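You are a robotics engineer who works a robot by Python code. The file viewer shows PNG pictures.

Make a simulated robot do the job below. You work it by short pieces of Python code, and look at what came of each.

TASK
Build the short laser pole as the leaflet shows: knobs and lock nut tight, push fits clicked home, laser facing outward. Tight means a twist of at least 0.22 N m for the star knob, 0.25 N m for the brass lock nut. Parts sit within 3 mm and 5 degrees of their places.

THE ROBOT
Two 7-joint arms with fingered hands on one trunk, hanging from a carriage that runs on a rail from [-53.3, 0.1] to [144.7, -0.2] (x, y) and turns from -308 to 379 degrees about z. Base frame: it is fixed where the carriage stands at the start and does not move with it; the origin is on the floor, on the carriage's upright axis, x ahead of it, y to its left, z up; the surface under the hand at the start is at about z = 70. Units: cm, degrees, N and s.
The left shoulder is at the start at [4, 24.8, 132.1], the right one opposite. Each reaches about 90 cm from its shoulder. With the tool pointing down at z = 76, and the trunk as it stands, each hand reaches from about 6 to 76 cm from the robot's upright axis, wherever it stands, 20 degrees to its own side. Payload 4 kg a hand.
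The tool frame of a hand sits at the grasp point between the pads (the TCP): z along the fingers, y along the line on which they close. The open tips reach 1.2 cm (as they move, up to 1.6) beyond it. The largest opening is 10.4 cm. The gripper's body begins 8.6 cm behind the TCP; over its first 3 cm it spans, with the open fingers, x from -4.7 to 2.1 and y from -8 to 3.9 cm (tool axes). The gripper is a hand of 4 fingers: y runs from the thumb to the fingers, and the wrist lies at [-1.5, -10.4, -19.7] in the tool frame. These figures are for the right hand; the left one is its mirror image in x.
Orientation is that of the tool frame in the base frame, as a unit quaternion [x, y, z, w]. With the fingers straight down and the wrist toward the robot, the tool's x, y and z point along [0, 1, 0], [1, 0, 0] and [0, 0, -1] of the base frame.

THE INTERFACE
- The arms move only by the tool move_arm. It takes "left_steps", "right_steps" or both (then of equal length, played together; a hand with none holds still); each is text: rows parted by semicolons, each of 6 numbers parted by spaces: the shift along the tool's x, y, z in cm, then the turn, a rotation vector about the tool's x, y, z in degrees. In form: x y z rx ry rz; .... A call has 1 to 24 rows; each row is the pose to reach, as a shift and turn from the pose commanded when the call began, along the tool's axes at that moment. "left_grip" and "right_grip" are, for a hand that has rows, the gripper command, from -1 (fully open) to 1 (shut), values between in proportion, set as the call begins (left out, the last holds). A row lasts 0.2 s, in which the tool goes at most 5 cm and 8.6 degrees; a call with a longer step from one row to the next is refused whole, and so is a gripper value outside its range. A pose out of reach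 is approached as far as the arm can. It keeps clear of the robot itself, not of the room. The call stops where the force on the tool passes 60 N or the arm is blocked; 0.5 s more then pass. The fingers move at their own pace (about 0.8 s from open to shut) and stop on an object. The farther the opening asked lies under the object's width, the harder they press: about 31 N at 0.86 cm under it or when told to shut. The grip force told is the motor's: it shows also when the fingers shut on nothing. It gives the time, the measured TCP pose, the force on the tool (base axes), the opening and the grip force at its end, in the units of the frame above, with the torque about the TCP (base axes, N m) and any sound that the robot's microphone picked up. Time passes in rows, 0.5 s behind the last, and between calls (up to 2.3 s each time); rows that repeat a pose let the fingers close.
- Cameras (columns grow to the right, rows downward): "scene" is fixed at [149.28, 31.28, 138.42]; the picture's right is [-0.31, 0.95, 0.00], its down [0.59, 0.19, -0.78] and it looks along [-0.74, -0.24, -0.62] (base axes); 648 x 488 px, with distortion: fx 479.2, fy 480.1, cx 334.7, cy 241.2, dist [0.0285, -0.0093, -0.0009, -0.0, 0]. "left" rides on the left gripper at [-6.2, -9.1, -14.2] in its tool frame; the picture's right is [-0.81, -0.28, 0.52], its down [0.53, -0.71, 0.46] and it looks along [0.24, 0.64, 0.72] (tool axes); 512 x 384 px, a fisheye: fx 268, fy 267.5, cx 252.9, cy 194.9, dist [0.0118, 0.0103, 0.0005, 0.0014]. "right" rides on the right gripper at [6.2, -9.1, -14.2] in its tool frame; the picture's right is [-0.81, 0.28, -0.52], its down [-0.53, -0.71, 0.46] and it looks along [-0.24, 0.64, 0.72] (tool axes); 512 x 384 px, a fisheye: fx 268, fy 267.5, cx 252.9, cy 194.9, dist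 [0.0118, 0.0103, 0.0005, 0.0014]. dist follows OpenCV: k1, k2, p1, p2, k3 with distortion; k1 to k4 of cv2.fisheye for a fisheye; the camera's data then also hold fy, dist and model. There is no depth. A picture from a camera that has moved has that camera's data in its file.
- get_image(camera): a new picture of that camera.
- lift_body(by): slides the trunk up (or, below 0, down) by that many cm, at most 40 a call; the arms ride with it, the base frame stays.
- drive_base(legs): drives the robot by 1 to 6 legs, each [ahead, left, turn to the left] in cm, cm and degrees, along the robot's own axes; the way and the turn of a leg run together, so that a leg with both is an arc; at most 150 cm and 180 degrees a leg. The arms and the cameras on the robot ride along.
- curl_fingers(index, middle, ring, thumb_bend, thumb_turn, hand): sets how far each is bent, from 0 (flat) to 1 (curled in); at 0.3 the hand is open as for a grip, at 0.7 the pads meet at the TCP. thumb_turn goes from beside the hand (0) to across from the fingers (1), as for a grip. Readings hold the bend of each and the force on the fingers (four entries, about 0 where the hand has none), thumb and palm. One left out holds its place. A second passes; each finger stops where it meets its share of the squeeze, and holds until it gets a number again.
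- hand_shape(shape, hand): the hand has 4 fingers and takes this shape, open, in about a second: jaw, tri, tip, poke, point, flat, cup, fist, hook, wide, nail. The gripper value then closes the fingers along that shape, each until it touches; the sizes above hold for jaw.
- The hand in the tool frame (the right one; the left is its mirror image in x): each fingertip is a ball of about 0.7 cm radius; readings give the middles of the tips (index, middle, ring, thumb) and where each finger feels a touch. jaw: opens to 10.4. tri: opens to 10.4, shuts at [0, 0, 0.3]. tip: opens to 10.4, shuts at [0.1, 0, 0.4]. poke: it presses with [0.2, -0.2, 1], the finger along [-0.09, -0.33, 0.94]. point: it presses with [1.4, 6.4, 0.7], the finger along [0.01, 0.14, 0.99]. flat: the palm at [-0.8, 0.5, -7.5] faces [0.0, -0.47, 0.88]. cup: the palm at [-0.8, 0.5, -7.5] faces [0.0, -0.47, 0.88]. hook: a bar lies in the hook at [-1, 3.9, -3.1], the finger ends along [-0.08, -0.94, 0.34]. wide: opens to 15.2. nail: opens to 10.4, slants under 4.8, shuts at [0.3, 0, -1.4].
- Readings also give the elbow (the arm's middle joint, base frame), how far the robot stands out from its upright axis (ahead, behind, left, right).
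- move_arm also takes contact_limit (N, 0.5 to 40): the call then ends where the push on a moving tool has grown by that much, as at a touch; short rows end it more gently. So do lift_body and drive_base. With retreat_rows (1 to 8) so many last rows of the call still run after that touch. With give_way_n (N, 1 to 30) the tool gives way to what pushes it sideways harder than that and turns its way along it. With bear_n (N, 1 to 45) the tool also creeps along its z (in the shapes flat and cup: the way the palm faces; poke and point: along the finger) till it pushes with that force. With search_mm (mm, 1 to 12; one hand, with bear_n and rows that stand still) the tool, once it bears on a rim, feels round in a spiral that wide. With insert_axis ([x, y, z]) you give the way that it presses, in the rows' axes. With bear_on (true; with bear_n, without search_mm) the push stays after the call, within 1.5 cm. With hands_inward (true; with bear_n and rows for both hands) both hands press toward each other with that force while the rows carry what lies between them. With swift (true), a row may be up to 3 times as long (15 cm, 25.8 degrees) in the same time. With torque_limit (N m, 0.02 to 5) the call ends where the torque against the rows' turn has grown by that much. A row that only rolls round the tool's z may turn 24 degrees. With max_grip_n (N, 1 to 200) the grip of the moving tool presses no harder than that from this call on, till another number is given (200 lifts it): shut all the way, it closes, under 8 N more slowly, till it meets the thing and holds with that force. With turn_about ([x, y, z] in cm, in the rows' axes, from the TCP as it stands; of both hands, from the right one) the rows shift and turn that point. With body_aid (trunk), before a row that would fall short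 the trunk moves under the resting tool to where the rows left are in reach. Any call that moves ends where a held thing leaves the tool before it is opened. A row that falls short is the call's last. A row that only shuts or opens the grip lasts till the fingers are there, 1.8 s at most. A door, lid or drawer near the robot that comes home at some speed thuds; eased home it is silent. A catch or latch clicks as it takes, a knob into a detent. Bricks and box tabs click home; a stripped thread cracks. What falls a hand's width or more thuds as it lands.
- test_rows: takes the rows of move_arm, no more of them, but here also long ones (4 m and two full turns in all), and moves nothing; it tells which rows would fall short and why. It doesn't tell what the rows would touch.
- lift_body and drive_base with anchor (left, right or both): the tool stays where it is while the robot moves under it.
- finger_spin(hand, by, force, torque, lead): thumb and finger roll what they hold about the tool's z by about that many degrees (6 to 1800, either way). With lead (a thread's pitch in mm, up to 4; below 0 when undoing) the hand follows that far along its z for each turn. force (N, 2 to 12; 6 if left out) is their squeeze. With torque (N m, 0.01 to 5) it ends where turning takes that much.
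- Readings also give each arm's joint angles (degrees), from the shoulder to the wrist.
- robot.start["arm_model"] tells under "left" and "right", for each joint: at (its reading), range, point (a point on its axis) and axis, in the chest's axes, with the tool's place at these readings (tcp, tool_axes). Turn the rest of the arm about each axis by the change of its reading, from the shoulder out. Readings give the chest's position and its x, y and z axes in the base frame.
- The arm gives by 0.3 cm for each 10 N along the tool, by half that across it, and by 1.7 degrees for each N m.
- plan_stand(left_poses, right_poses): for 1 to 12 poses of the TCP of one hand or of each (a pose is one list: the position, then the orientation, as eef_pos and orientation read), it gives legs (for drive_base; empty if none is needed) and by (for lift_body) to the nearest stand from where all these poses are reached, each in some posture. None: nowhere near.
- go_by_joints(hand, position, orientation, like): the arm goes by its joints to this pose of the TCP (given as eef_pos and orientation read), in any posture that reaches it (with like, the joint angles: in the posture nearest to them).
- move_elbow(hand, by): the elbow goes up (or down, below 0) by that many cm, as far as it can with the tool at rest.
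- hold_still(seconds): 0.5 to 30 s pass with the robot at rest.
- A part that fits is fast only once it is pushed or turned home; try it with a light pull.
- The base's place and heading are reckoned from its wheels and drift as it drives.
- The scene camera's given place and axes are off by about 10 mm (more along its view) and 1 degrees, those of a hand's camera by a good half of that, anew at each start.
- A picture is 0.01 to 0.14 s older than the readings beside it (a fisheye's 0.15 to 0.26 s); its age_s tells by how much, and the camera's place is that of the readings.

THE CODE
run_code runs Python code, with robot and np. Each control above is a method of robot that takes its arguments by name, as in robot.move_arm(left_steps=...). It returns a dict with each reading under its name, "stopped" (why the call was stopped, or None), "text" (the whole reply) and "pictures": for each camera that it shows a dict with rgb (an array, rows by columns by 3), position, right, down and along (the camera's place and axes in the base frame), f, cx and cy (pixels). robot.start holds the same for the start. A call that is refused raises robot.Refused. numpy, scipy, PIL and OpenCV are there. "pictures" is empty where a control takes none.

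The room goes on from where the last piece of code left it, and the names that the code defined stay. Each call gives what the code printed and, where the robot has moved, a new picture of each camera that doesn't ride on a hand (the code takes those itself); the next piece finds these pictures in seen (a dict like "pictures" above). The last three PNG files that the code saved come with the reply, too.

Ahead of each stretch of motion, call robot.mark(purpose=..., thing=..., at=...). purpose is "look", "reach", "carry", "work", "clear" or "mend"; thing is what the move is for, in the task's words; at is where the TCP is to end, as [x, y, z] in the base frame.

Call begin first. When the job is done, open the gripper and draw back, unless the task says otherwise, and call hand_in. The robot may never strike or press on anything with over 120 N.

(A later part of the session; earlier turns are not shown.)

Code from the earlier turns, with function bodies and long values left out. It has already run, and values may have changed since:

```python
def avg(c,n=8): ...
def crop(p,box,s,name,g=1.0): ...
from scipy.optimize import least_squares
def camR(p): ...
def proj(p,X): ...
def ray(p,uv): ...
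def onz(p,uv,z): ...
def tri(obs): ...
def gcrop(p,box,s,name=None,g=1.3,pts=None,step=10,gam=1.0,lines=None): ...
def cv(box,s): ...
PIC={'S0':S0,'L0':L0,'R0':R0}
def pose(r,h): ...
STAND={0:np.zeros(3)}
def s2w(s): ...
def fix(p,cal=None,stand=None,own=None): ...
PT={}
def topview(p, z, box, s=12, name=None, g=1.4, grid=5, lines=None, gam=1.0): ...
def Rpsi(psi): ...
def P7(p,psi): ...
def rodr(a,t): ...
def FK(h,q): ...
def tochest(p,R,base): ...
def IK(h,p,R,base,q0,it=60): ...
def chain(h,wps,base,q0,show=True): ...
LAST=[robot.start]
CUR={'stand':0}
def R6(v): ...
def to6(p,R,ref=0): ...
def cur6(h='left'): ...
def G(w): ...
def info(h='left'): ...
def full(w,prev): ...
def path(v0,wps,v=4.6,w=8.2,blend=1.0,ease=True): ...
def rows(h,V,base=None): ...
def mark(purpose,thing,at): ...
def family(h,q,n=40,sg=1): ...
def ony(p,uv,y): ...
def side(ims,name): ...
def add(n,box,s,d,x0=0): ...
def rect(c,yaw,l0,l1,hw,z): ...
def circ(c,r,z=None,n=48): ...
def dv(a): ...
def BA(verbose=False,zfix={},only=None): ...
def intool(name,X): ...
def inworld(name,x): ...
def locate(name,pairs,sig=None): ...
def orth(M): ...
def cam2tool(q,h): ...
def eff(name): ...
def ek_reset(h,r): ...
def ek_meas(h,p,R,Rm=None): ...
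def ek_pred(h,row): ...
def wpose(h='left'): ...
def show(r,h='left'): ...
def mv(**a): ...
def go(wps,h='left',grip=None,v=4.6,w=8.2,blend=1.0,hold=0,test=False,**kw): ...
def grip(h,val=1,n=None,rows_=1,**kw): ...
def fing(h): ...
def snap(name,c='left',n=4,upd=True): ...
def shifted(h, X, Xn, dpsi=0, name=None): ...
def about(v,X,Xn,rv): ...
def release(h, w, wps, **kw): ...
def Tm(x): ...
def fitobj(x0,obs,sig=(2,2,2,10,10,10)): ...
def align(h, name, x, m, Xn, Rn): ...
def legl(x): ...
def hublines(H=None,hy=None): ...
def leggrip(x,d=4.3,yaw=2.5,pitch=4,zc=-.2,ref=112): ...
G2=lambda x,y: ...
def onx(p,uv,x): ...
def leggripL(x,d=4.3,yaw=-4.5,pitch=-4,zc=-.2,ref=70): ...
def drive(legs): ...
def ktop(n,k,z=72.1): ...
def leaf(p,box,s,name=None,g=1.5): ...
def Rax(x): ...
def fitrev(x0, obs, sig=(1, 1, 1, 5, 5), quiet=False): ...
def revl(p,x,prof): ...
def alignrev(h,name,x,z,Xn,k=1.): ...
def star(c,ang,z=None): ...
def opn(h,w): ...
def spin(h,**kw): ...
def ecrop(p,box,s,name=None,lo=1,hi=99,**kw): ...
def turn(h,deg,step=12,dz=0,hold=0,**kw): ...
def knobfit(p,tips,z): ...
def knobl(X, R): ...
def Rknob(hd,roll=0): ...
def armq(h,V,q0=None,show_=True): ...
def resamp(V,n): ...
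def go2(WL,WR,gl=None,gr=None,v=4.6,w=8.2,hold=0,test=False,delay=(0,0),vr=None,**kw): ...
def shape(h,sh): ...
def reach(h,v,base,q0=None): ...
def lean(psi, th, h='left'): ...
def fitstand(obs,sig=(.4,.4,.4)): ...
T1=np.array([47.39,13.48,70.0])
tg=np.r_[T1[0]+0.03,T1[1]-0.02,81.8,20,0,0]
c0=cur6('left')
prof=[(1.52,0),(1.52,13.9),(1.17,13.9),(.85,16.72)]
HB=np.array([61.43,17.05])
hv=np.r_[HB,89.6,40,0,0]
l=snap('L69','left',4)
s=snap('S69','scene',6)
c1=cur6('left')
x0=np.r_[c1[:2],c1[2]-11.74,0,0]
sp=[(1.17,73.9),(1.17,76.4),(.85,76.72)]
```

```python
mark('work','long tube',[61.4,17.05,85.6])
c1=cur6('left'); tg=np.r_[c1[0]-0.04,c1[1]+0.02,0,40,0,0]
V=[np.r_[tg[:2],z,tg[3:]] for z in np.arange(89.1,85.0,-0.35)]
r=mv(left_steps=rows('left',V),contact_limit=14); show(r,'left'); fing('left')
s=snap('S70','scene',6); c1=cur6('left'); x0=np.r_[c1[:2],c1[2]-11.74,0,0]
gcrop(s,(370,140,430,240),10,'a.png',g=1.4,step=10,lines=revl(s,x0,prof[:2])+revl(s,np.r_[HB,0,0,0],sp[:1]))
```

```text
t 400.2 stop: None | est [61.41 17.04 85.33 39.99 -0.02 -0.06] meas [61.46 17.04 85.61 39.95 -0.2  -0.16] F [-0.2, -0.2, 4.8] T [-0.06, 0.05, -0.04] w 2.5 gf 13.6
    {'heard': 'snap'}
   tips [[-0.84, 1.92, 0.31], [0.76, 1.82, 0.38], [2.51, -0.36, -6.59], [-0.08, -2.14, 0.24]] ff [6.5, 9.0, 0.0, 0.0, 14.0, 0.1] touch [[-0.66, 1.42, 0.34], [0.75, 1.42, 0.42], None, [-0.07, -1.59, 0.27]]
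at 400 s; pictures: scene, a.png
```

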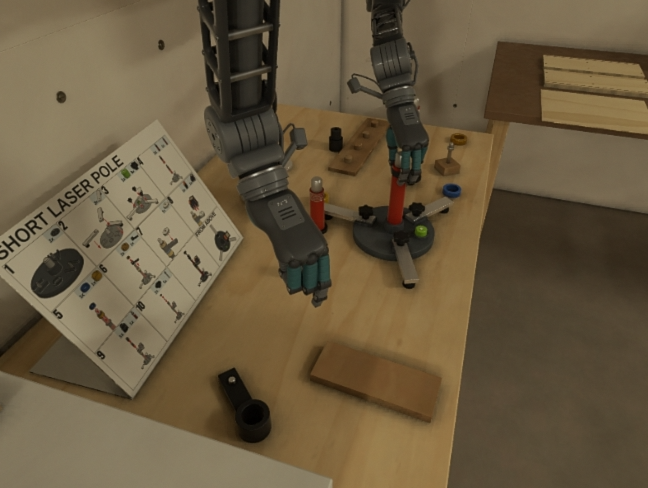

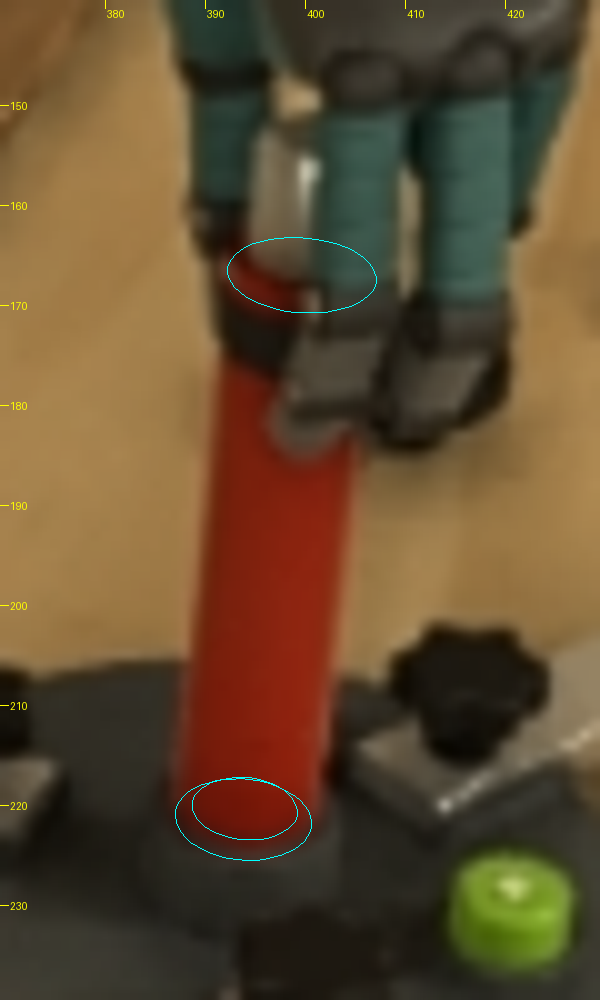

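```python
def pull(h,d,lim,n=4):
    c=cur6(h); V=[c+np.array([0,0,d*i/n,0,0,0]) for i in range(1,n+1)]
    r=mv(**{h+'_steps':rows(h,V)},contact_limit=lim); show(r,h); return r
r=pull('left',0.6,9)
```

```text
t 401.4 stop: None | est [61.44 17.04 85.86 40.   -0.05 -0.02] meas [61.54 17.03 85.61 40.05 -0.21  0.1 ] F [3.4, 1.5, -5.1] T [-0.01, 0.03, -0.05] w 2.43 gf 14.4
at 401 s; pictures: scene
```

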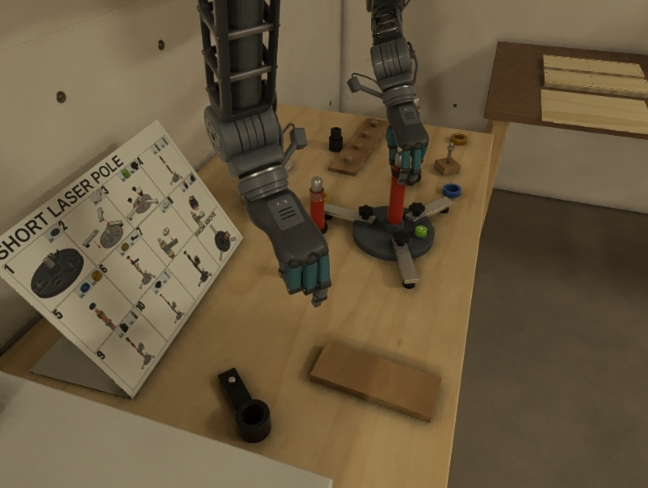

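```python
c0=cur6('left'); mark('clear','long tube',[61.4,17,93])
r=opn('left',5.4)
T2=np.array([64.93,0.11,70.0])
mark('reach','collar tube',[64.9,0.1,78.5])
W=[np.r_[c0[:2],93.5,40,0,0],[63.2,8,93,25,0,0],[64.9,0.5,89,15,0,0],np.r_[T2[:2],86,15,0,0]]
t=go(W,'left',test=True)
if 'every row' in t:
    r=go(W,'left',hold=2)
    l=snap('L71','left',4); s=snap('S71','scene',6); print(cur6('left'))
    prof2=[(2.1,0),(2.1,.7),(1.52,.7),(1.52,10.75),(1.17,10.75),(.85,13.55)]
    gcrop(l,(200,170,380,350),5.5,'b.png',g=1.3,step=10,lines=revl(l,np.r_[T2,0,0],prof2))
    gcrop(s,(290,130,430,245),7,'a.png',g=1.3,step=10,lines=revl(s,np.r_[T2,0,0],prof2)+revl(s,np.r_[HB,73.88,0,0],prof))
```

```text
t 403.4 stop: None | est [61.45 17.04 85.81 40.01 -0.07  0.01] meas [61.5  17.02 85.59 40.1  -0.21  0.1 ] F [0.94, -0.05, -0.2] T [0.0, 0.0, 0.01] w 5.39 gf 0.0
7 rows: every row is in reach
t 405.3 stop: None | est [64.92  0.07 86.07 14.98 -0.01 -0.01] meas [64.89 -0.04 86.26 14.96  0.32  0.04] F [0.09, 0.14, -0.45] T [0.04, 0.02, 0.0] w 5.42 gf 0.0
[64.88  0.07 86.12 14.95 -0.01  0.  ]
at 405 s; pictures: scene, b.png, a.png
```

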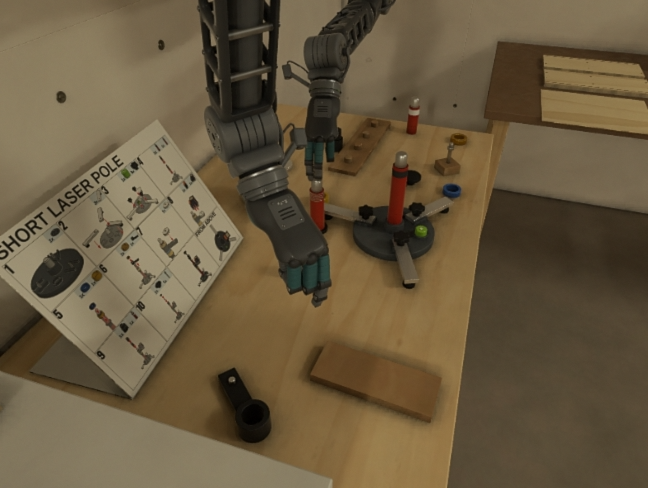

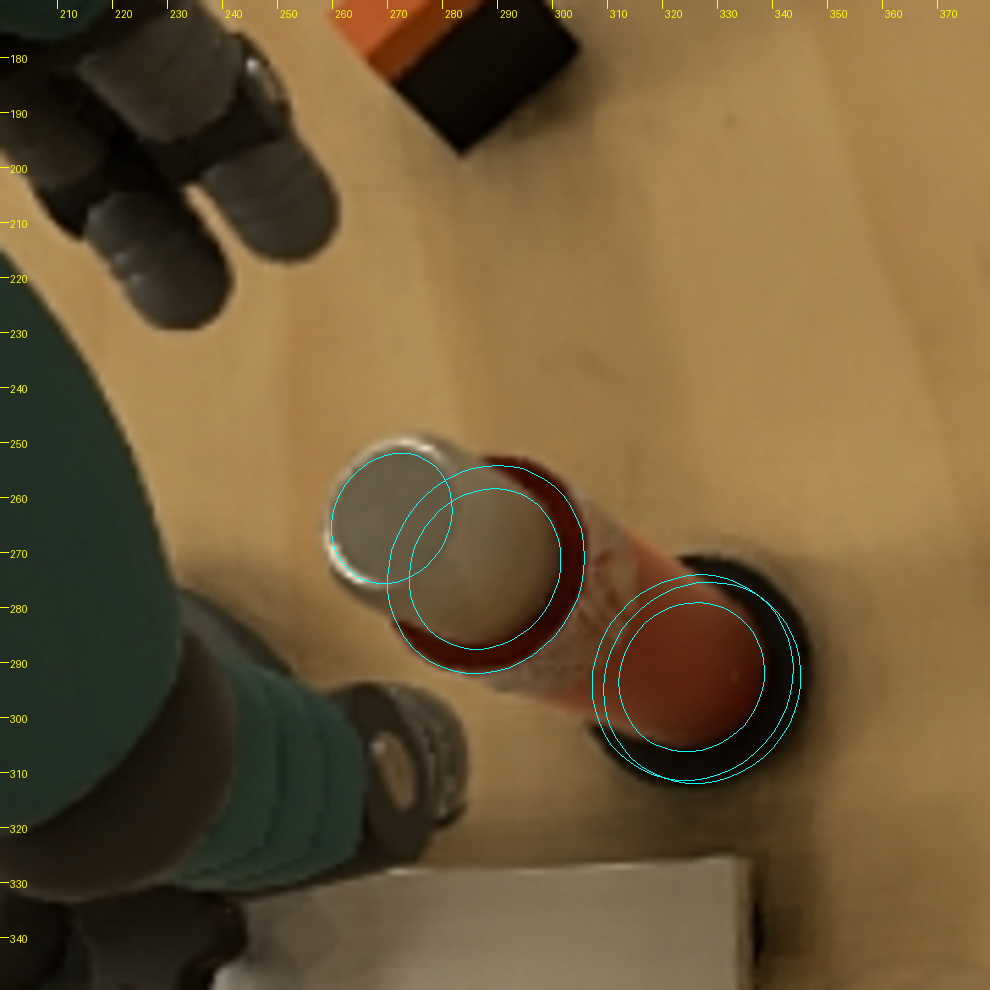

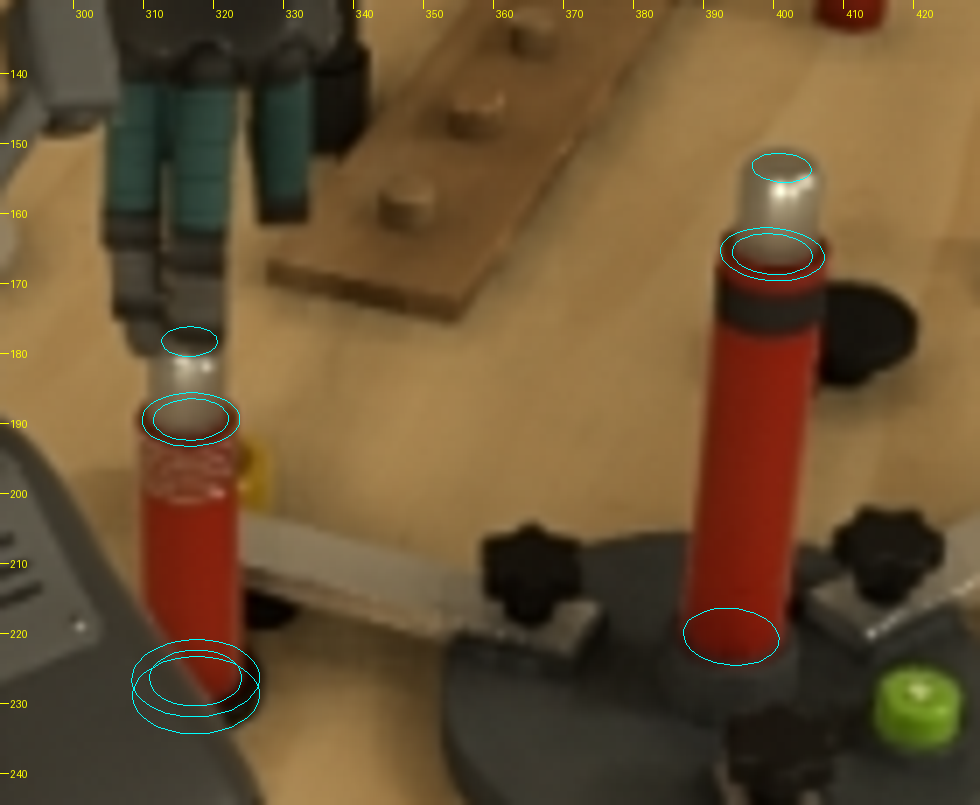

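```python
tg=np.r_[T2[0]+0.07,T2[1]+0.02,78.5,15,0,0]
r=go([tg],'left',v=2.5,hold=1)
grip('left',1,14); c0=cur6('left')
HB=np.array([61.43,17.07])
mark('carry','collar tube',[61.4,17.05,96.3])
hv=np.r_[HB,100.2,28,0,0]
W=[np.r_[c0[:2],86,15,0,0],[64,5,99.5,18,0,0],[62,13.5,101.3,25,0,0],hv]
t=go(W,'left',test=True)
if 'every row' in t and LAST[0]['left_grip_width']>2:
    r=go(W,'left',v=4,hold=3); fing('left')
    l=snap('L72','left',4); s=snap('S72','scene',6); c1=cur6('left'); print(c1)
    x0=np.r_[c1[:2],c1[2]-8.5,0,0]; prof2=[(2.25,0),(2.25,.6),(1.52,.6),(1.52,10.75)]
    x1=np.r_[HB,73.88,0,0]
    gcrop(l,(210,190,390,350),5.5,'b.png',g=1.5,step=10,lines=revl(l,x0,prof2)+revl(l,x1,[(1.52,0),(1.52,13.9)]))
    gcrop(s,(370,90,440,190),10,'a.png',g=1.4,step=10,lines=revl(s,x0,prof2)+revl(s,x1,prof[1:]))
```

```text
t 406.7 stop: None | est [64.99  0.09 78.5  15.01  0.    0.03] meas [64.96 -0.04 78.5  15.12  0.14  0.18] F [-0.5, 1.1, 0.0] T [0.0, 0.01, 0.0] w 5.42 gf 0.1
t 408.2 stop: None | est [64.97  0.08 78.49 15.02  0.01  0.06] meas [64.92  0.   78.47 15.12  0.14  0.18] F [-0.06, 0.04, 0.21] T [-0.02, 0.01, 0.03] w 2.47 gf 9.8
   tips [[-0.95, 1.81, 0.38], [0.89, 1.64, 0.38], [2.49, -0.72, -5.64], [-0.01, -2.25, 0.33]] ff [3.2, 4.2, 0.0, 0.1, 7.6, 0.1] touch [[-0.74, 1.3, 0.4], [0.6, 1.32, 0.47], None, [-0.03, -1.63, 0.32]]
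9 rows: every row is in reach
t 410.9 stop: None | est [ 61.45  17.1  100.2   27.99  -0.02   0.01] meas [ 61.47  17.17 100.21  28.     0.     0.  ] F [0.1, 0.3, -1.26] T [0.02, 0.03, -0.03] w 2.28 gf 14.2
   tips [[-0.95, 1.81, 0.38], [0.83, 1.7, 0.41], [2.44, -0.41, -6.55], [-0.01, -2.25, 0.33]] ff [6.1, 7.3, 0.1, 0.0, 13.1, 0.0] touch [[-0.79, 1.38, 0.46], [0.58, 1.31, 0.43], None, [-0.01, -1.71, 0.38]]
[ 61.45  17.13 100.21  28.01  -0.04   0.  ]
at 411 s; pictures: scene, b.png, a.png
```

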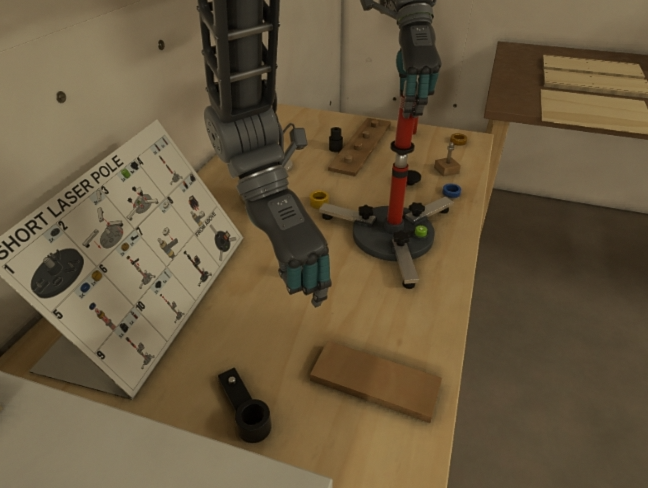

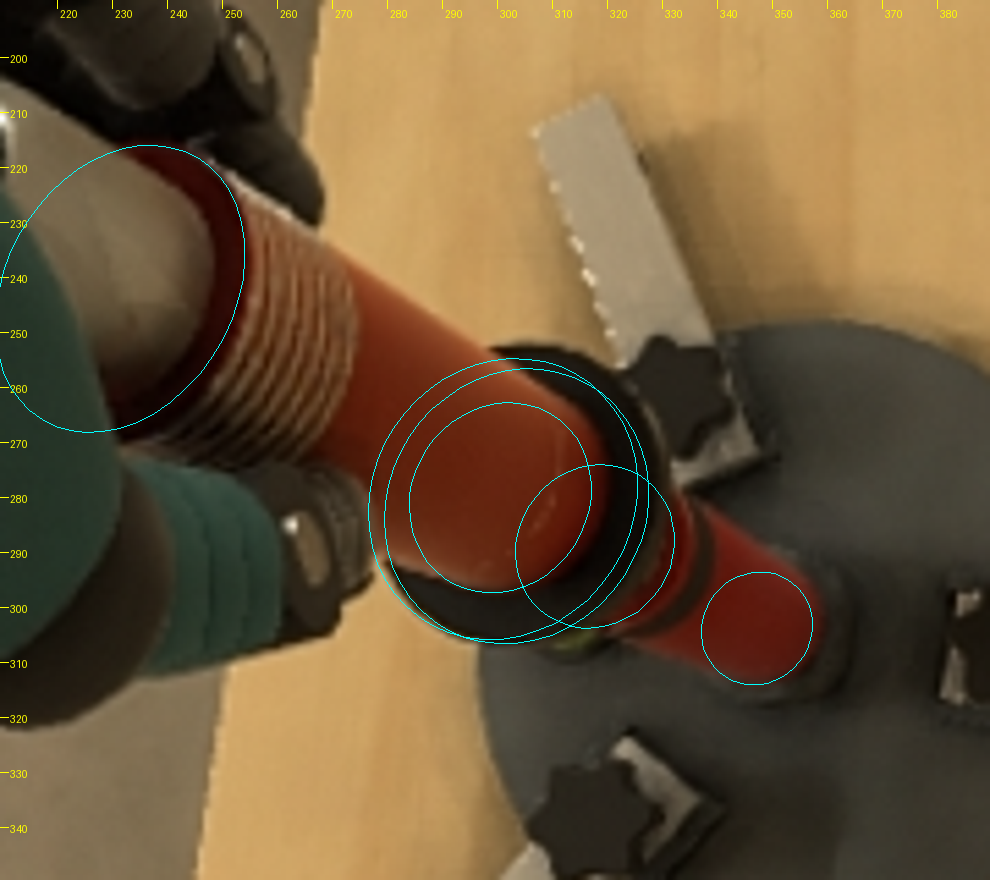

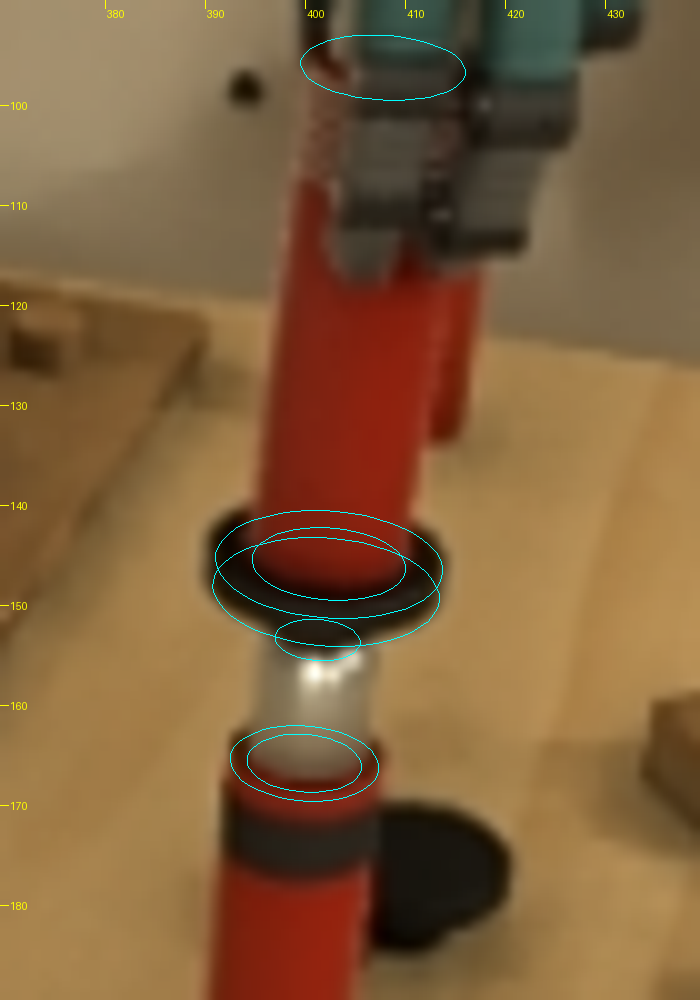

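```python
mark('work','collar tube',[61.4,17.1,96.3])
tg=np.r_[c1[0]-0.08,c1[1]+0.02,0,28,0,0]
V=[np.r_[tg[:2],z,tg[3:]] for z in np.linspace(99.75,95.95,12)]
r=mv(left_steps=rows('left',V),contact_limit=14); show(r,'left'); fing('left')
if r.get('heard')=='snap': r=pull('left',0.55,10)
s=snap('S73','scene',6); x0=np.r_[HB,87.8,0,0]
gcrop(s,(370,90,440,190),10,'a.png',g=1.4,step=10,lines=revl(s,x0,prof2))
```

```text
filter reset 32 [ 0.18 -0.1   0.46] [ 0.14 -0.22 -0.1 ]
t 413.7 stop: None | est [61.55 17.05 96.41 27.9   0.14 -0.22] meas [61.55 17.05 96.41 27.9   0.14 -0.22] F [1.9, -0.1, 8.8] T [0.0, 0.0, 0.0] w 2.33 gf 14.2
    {'heard': 'snap'}
   tips [[-0.95, 1.81, 0.38], [0.83, 1.7, 0.41], [2.44, -0.41, -6.55], [0.07, -2.14, 0.39]] ff [7.5, 8.5, 0.0, 0.1, 14.6, 0.1] touch [[-0.77, 1.41, 0.4], [0.61, 1.2, 0.4], None, [0.01, -1.57, 0.29]]
t 414.8 stop: None | est [61.45 17.08 96.68 27.95  0.08 -0.19] meas [61.36 17.09 96.46 28.    0.04 -0.16] F [3.3, -0.3, -1.7] T [0.02, -0.02, 0.03] w 2.32 gf 13.9
at 415 s; pictures: scene, a.png
```

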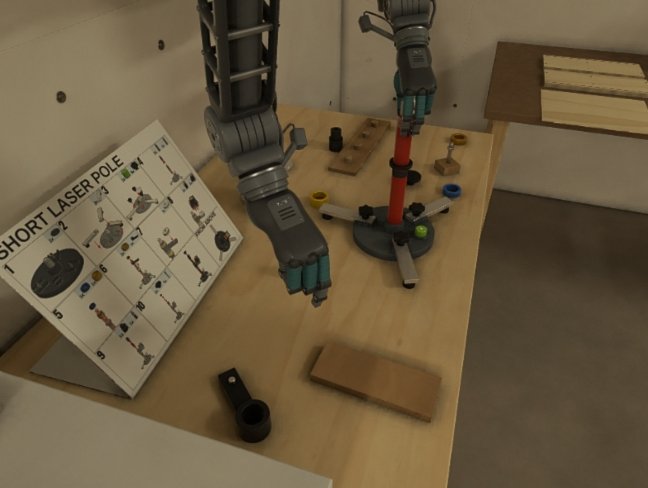

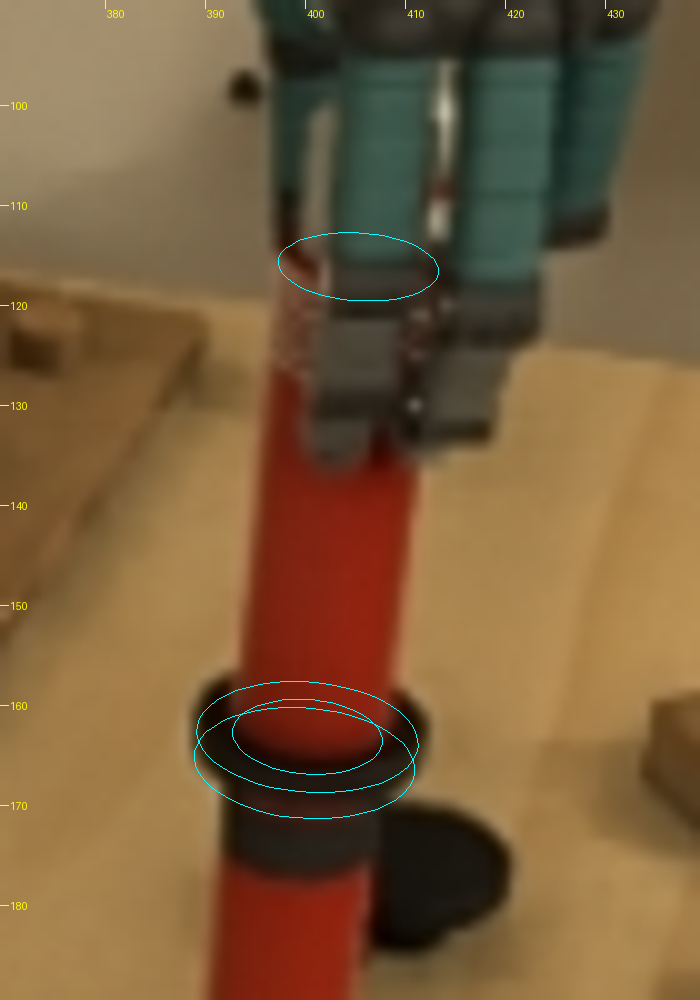

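```python
r=pull('left',0.22,4,n=2)
def poseP(P_,psi,th,h='left',off=(0,0,.35)):
    v=np.r_[0,0,0,lean(psi,th,h)]; v[:3]=np.array(P_)-R6(v).apply(off); return v
YL=np.array([55.1,-2.8,70.0]); print(PT['yellow'])
if r['left_ft_force'][2]<-2.5:
    c0=cur6('left'); mark('clear','collar tube',[61.4,17,104])
    r=opn('left',5.4)
    W=[np.r_[c0[:2],104,28,0,0],[58,8,103,35,0,0]]
    t=go(W,'left',test=True)
    W2=[np.r_[55.5,-1,92,lean(55,22)],poseP(YL+[0,0,6.5],65,35)]
    t=go(W+W2,'left',test=True)
```

```text
t 416.1 stop: stopped in row 2 (left hand): the force on the tool changed by as much as was asked; the commanded pose now lies on the row's line, as far along as the tool got | est [61.34 17.08 96.47 28.    0.04 -0.16] meas [61.34 17.08 96.47 28.    0.04 -0.16] F [3.2, -0.2, -1.3] T [0.03, -0.04, -0.01] w 2.32 gf 14.2
    {'stopped in row 2 (left hand)': "the force on the tool changed by as much as was asked; the commanded pose now lies on the row's line, as far along as the tool got"}
[55.18 -2.83 72.54]
at 416 s; pictures: scene
```

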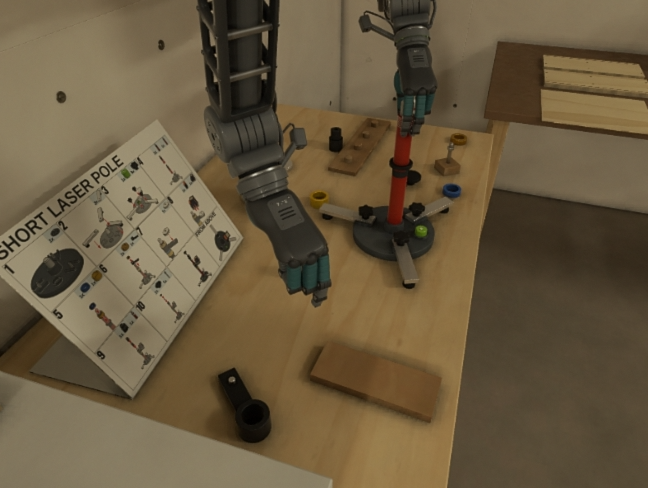

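```python
YL=np.array([55.18,-2.83,70.0])
c0=cur6('left'); mark('clear','collar tube',[61.4,17,104])
W=[np.r_[c0[:2],104.5,28,0,0],[58,8,103,35,0,0],np.r_[55.5,-1,92,lean(55,22)],poseP(YL+[0,0,6.0],65,35)]
t=go(W,'left',test=True)
if 'every row' in t:
    r=opn('left',5.4)
    mark('reach','yellow sleeve',[55.2,-2.8,71.7])
    r=go(W,'left',grip=G(7.5),hold=0)
    if not r['stopped']: shape('left','tip')
    l=snap('L74','left',4); s=snap('S74','scene',6); print(cur6('left'))
    profY=[(2.3,0),(2.3,2.55),(1.6,2.55)]
    u,v=proj(l,YL+[0,0,1.5])[0].round().astype(int)
    gcrop(l,(u-50,v-50,u+50,v+50),9,'b.png',g=1.3,step=5,lines=revl(l,np.r_[YL,0,0],profY))
    gcrop(s,(380,90,430,190),10,'a.png',g=1.4,step=5,lines=revl(s,np.r_[HB,87.9,0,0],prof2+[(.85,13.55)]))
    gcrop(l,(0,0,512,384),2,'c.png',g=1.2,step=50)
```

```text
12 rows: left hand would fall short: row 3 (row 3: the arm would meet the robot's body; short by 0.6 cm and 0.0 degrees; another posture of the arm reaches the last pose; with body_aid the robot looks for a place from which the rows are in reach)
at 416 s; pictures: scene
```

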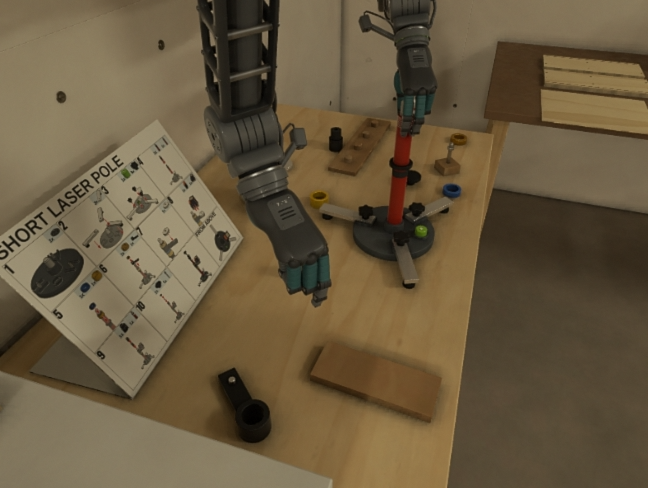

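```python
W=[np.r_[c0[:2],100.3,28,0,0],[65.2,10,99.5,28,0,0],np.r_[62,3,91,lean(42,12)],np.r_[55.5,-2.5,82,lean(62,32)],poseP(YL+[0,0,6.0],65,35)]
t=go(W,'left',test=True,v=3.5)
if 'every row' in t:
    r=opn('left',6.0)
    mark('reach','yellow sleeve',[55.2,-2.8,71.7])
    r=go(W,'left',hold=0,v=4,blend=0.7)
    if not r['stopped']: shape('left','tip')
    l=snap('L74','left',4); s=snap('S74','scene',6); print(cur6('left'))
    profY=[(2.3,0),(2.3,2.55),(1.6,2.55)]
    u,v=proj(l,YL+[0,0,1.5])[0].round().astype(int)
    gcrop(l,(u-50,v-50,u+50,v+50),9,'b.png',g=1.3,step=5,lines=revl(l,np.r_[YL,0,0],profY))
    gcrop(s,(380,90,430,190),10,'a.png',g=1.4,step=5,lines=revl(s,np.r_[HB,87.9,0,0],prof2+[(.85,13.55)]))
    gcrop(l,(0,0,512,384),2,'c.png',g=1.2,step=50)
```

```text
13 rows: every row is in reach
t 417.3 stop: None | est [61.34 17.17 96.45 28.    0.02 -0.07] meas [61.33 17.23 96.43 28.    0.    0.  ] F [1.28, 0.08, -0.34] T [-0.02, 0.0, 0.01] w 5.99 gf 0.1
t 420.3 stop: None | est [ 54.97  -2.84  76.29  64.94 -14.91 -31.79] meas [ 54.93  -2.95  76.25  64.79 -14.9  -31.98] F [-0.2, -0.8, -0.2] T [-0.01, 0.0, 0.0] w 6.0 gf 0.1
t 421.2 stop: None | est [ 54.98  -2.86  76.28  64.95 -14.88 -31.81] meas [ 54.98  -2.91  76.27  64.93 -14.72 -31.89] F [-1.0, 0.9, -0.2] T [0.0, -0.02, -0.04] w 9.2 gf 0.1
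[ 54.97  -2.85  76.3   64.95 -14.87 -31.8 ]
at 427 s; pictures: scene, b.png, a.png, c.png
```

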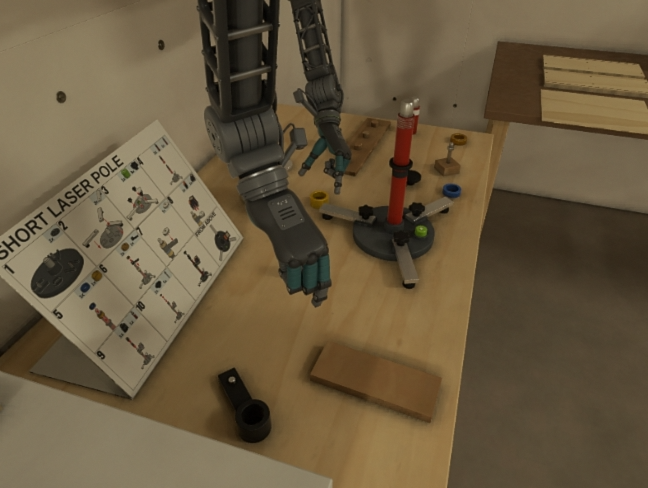

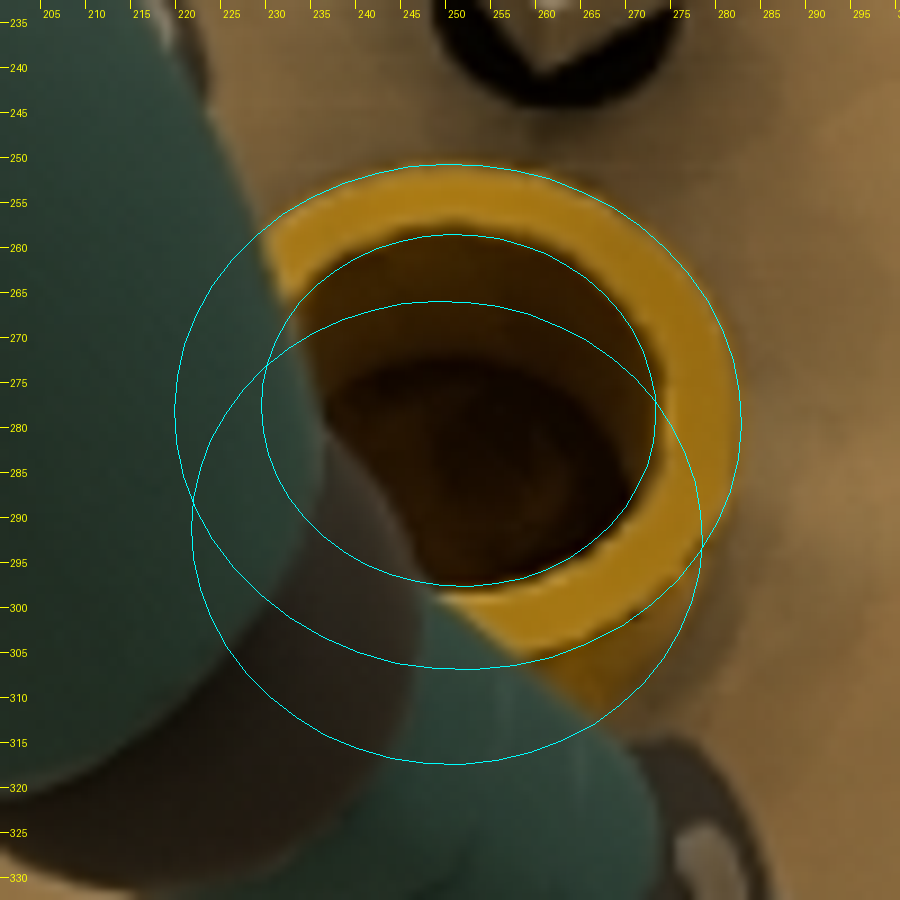

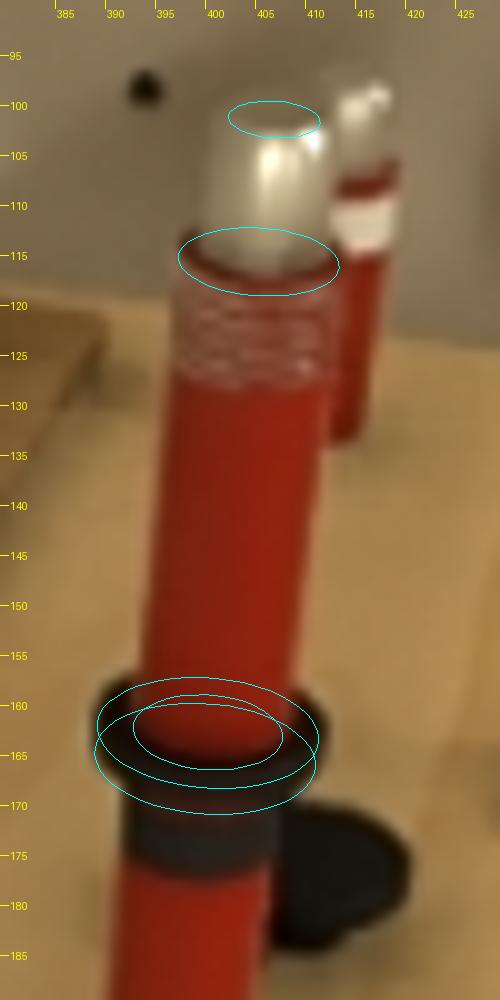

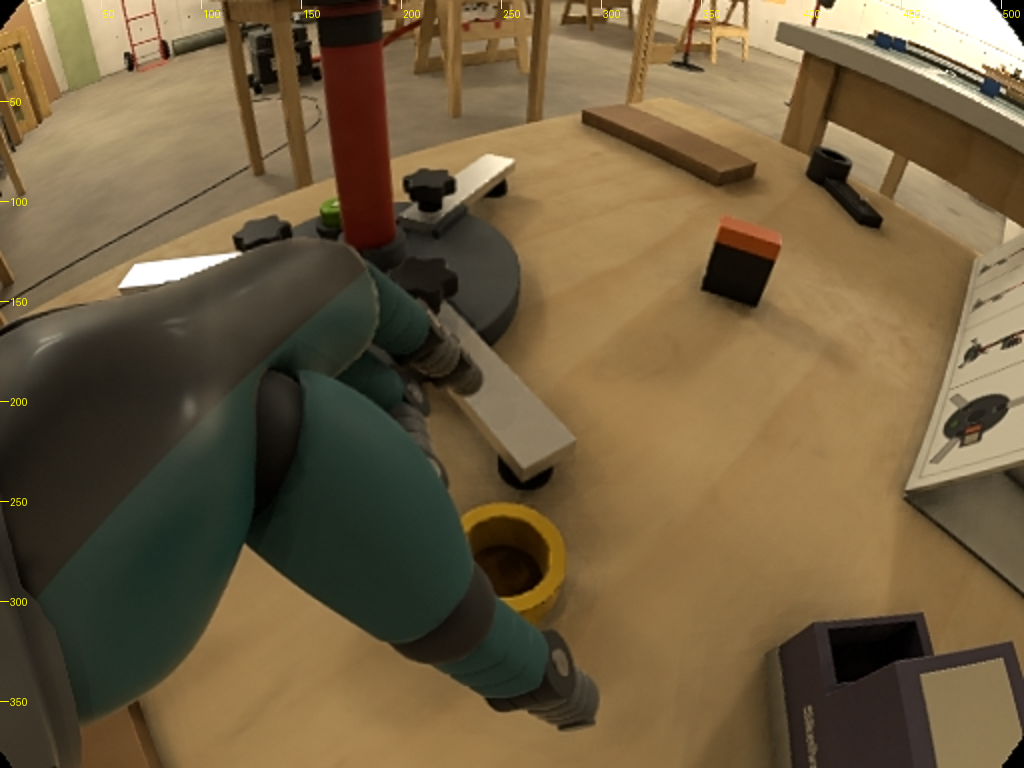

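```python
print(onz(l,np.array([(260.5,237),(287,219),(222,196)]),72.85))
Pk=YL+[0.02,0.02,1.5]
tg=poseP(Pk,65,35)
r=go([poseP(Pk+[0,0,3.2],65,35),tg],'left',grip=G(5.9),v=1.1,hold=1)
if not r['stopped']:
    grip('left',1,10)
    l=snap('L75','left',4); c0=cur6('left'); print(c0)
    u,v=proj(l,YL+[0,0,1.5])[0].round().astype(int)
    profY=[(2.3,0),(2.3,2.55),(1.66,2.55)]
    gcrop(l,(u-55,v-55,u+55,v+55),8,'b.png',g=1.3,step=5,lines=revl(l,np.r_[YL,0,0],profY))
PO=np.array([61.43,17.1])
hv=poseP(np.r_[PO,104.0],10,35)
W=[poseP(Pk+[0,0,7],65,35),poseP([55,2,90],45,35),poseP([56,9,103],22,35),poseP([60,15.5,105.5],12,35),hv]
t=go(W+[poseP(np.r_[PO,90],10,35)],'left',test=True)
```

```text
[[57.93 -0.69 72.85]
 [60.88 -0.75 72.85]
 [58.17  4.76 72.85]]
t 431.0 stop: None | est [ 55.03  -2.72  71.8   64.96 -14.82 -31.77] meas [ 55.06  -2.7   71.84  64.79 -14.9  -31.98] F [1.1, -0.3, -0.5] T [-0.01, -0.05, 0.0] w 5.84 gf 0.1
t 432.7 stop: None | est [ 55.04  -2.72  71.81  64.96 -14.8  -31.79] meas [ 55.05  -2.71  71.84  64.93 -14.72 -31.89] F [0.1, -0.01, -0.2] T [-0.01, 0.01, -0.04] w 3.91 gf 10.3
   tips [[0.01, 2.55, 0.37], [0.85, -0.44, -5.3], [2.51, -0.72, -6.13], [-0.03, -2.87, 0.32]] ff [9.2, 0.0, 0.0, 0.0, 9.2, 0.0] touch [[0.07, 2.13, 0.41], None, None, [0.0, -2.3, 0.27]]
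[ 55.03  -2.7   71.83  64.97 -14.81 -31.79]
14 rows: every row is in reach
at 433 s; pictures: scene, b.png
```

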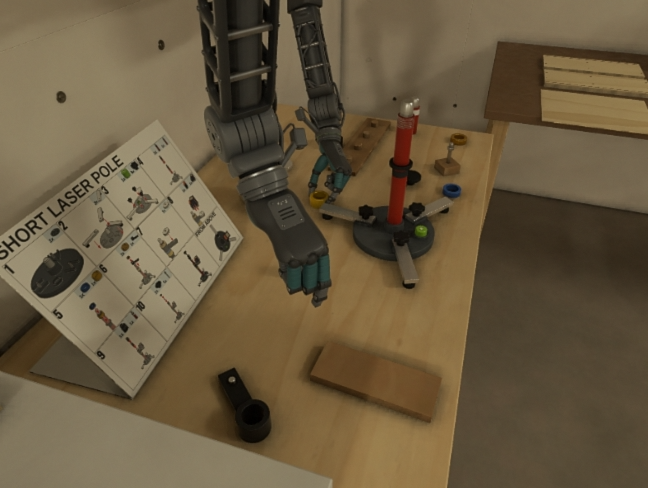

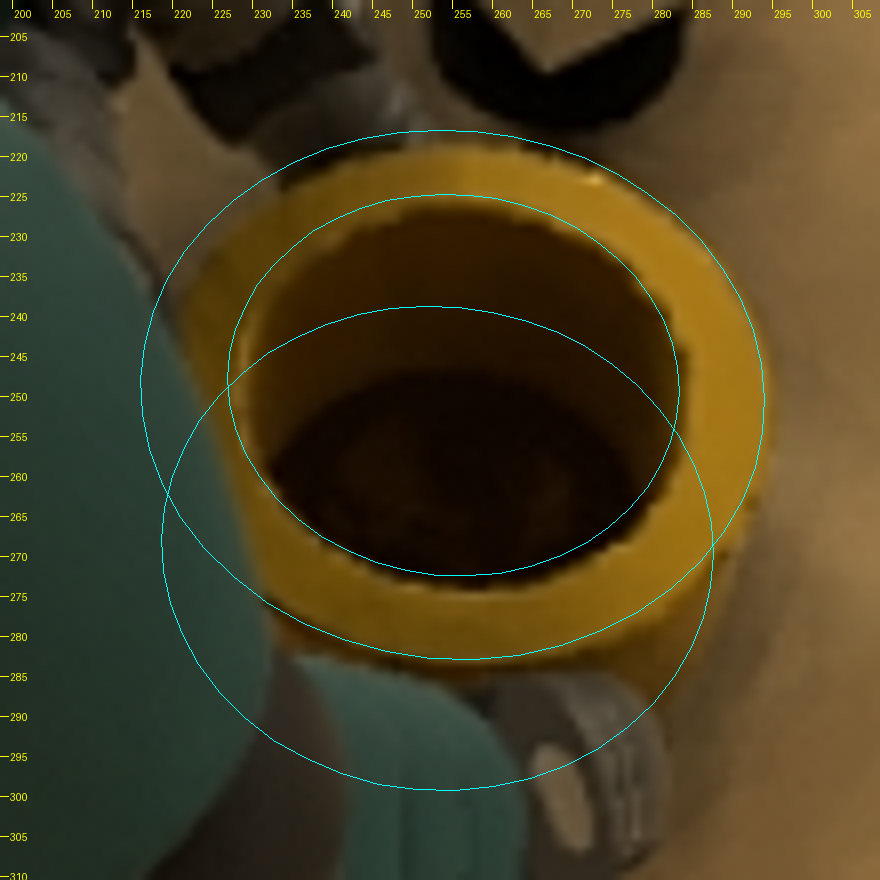

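```python
mark('carry','yellow sleeve',[61.4,17.1,90.3])
r=go(W,'left',hold=3); fing('left')
l=snap('L76','left',4); s=snap('S76','scene',6); c1=cur6('left'); print(c1)
Pc=c1[:3]+R6(c1).apply([0,0,.35]); x0=np.r_[Pc-[0,0,1.5],0,0]; print(Pc)
xp=np.r_[PO,87.9,0,0]; profP=[(2.3,.7),(1.55,10.8),(1.2,10.8),(.85,13.6)]
gcrop(l,(200,200,320,350),7,'b.png',g=1.3,step=5,lines=revl(l,x0,profY[1:])+revl(l,xp,profP))
gcrop(s,(380,65,440,135),14,'a.png',g=1.4,step=5,lines=revl(s,x0,profY)+revl(s,xp,profP))
```

```text
t 435.9 stop: None | est [ 61.41  17.36 104.26  10.03 -34.53  -6.06] meas [ 61.44  17.47 104.26  10.13 -34.51  -6.04] F [0.0, 0.04, -0.46] T [0.02, 0.02, 0.0] w 3.85 gf 9.8
   tips [[0.08, 2.51, 0.39], [0.92, -0.31, -5.9], [2.47, -0.54, -6.47], [0.01, -2.84, 0.32]] ff [8.3, 0.0, 0.1, 0.0, 8.3, 0.0] touch [[-0.02, 2.21, 0.46], None, None, [0.03, -2.21, 0.29]]
[ 61.4   17.43 104.3   10.07 -34.53  -6.08]
[ 61.44  17.23 104.01]
at 436 s; pictures: scene, b.png, a.png
```

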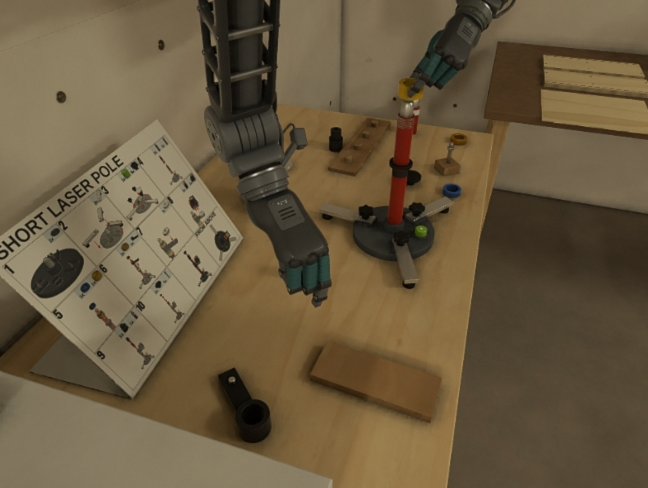

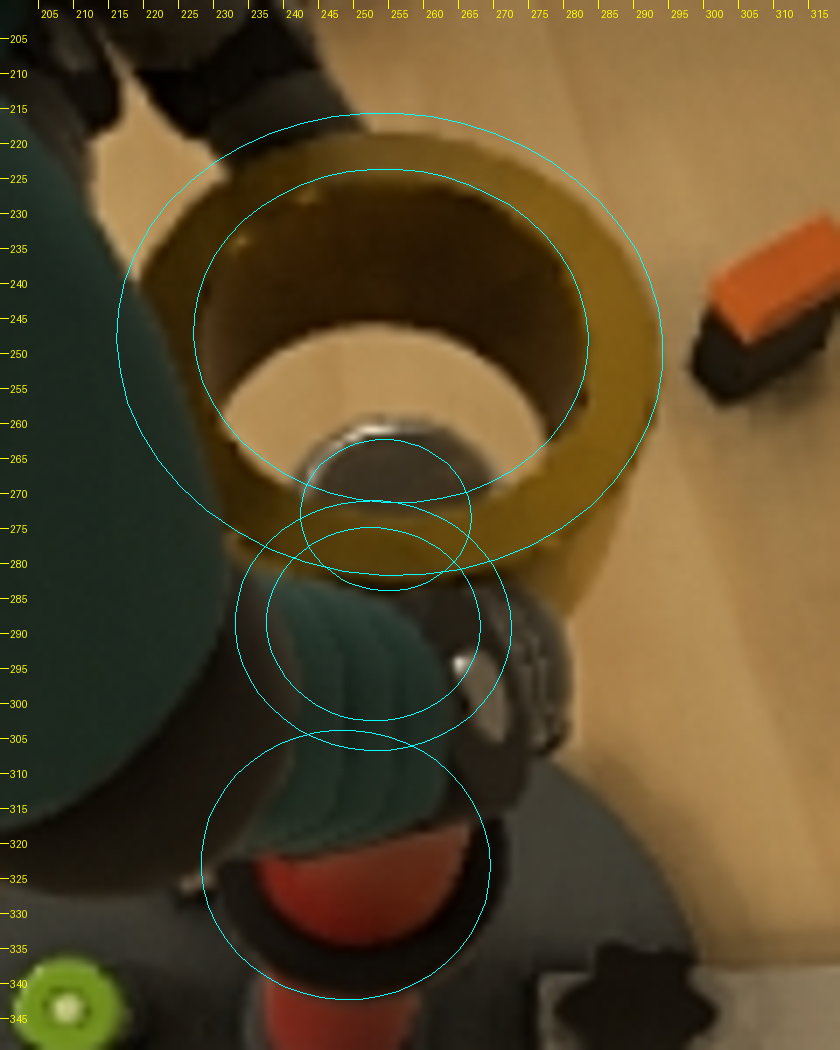

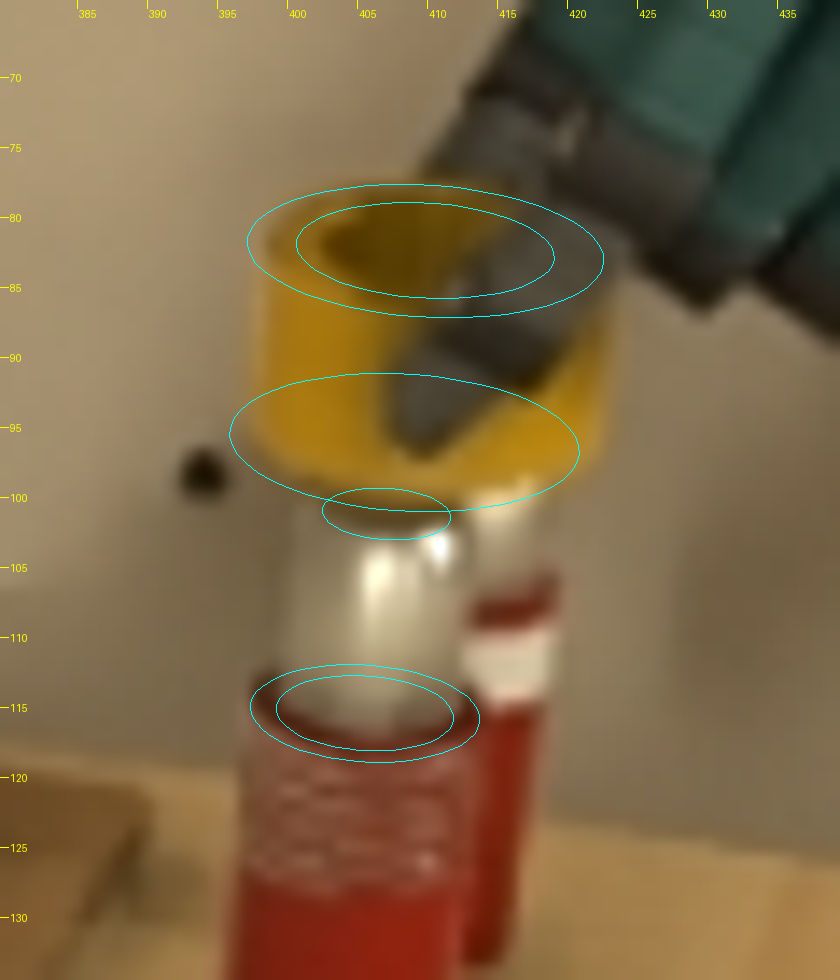

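```python
ob=[(l,('c',1.66,2.55),uv) for uv in[(255,226.3),(228.3,249),(284,248),(256,273)]]+[(l,('c',2.26,2.55),uv) for uv in[(255,218.3),(294.3,249),(258,283.3),(220,240)]]+[(l,('c',1.66,0),uv) for uv in[(253,245.6),(231.5,258.5),(277.5,263)]]
ob+=[(s,('s',2.28),uv) for uv in[(397.7,84),(397.2,95),(423.4,88),(422.7,96)]]+[(s,('c',2.26,0),(409,100.5)),(s,('c',2.26,2.55),(408,77.7))]
xr=fitrev(x0,ob)
ob=[(l,('c',1.17,13.3),uv) for uv in[(255,259),(241.5,270),(270.5,269.5)]]+[(l,('c',2.33,.6),uv) for uv in[(229.5,323),(272.3,322),(250,342)]]
ob+=[(s,('s',1.58),uv) for uv in[(396.9,117),(413.6,119),(395.7,130),(412.3,131)]]
xq=fitrev(xp,ob,sig=(1,1,.1,.5,.5))
print(xq[:3]+Rax(xq).apply([0,0,10.8]))
gcrop(l,(200,200,320,350),7,'b.png',g=1.3,step=5,lines=revl(l,xr,[(2.26,2.55),(1.66,2.55),(1.66,0)])+revl(l,xq,[(1.17,13.3),(2.33,.6)]))
gcrop(s,(380,65,440,135),14,'a.png',g=1.4,step=5,lines=revl(s,xr,profY)+revl(s,xq,profP))
```

```text
fit [ 61.32  17.23 102.48   1.11  -0.21] sd [0.05 0.02 0.05 0.68 0.69] res px [ 0.8  0.2  0.3  0.6  0.4  0.   0.1  0.7 -1.4  0.3 -0.2 -0.7 -1.   1.4  1.6  0.3 -0.1]
fit [61.48 16.91 87.94 -0.43 -0.07] sd [0.06 0.05 0.1  0.26 0.33] res px [-0.7  1.6  0.6 -0.1 -1.   0.1 -0.4  0.6 -0.6  0.8]
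[61.47 16.99 98.74]
at 436 s; pictures: b.png, a.png
```

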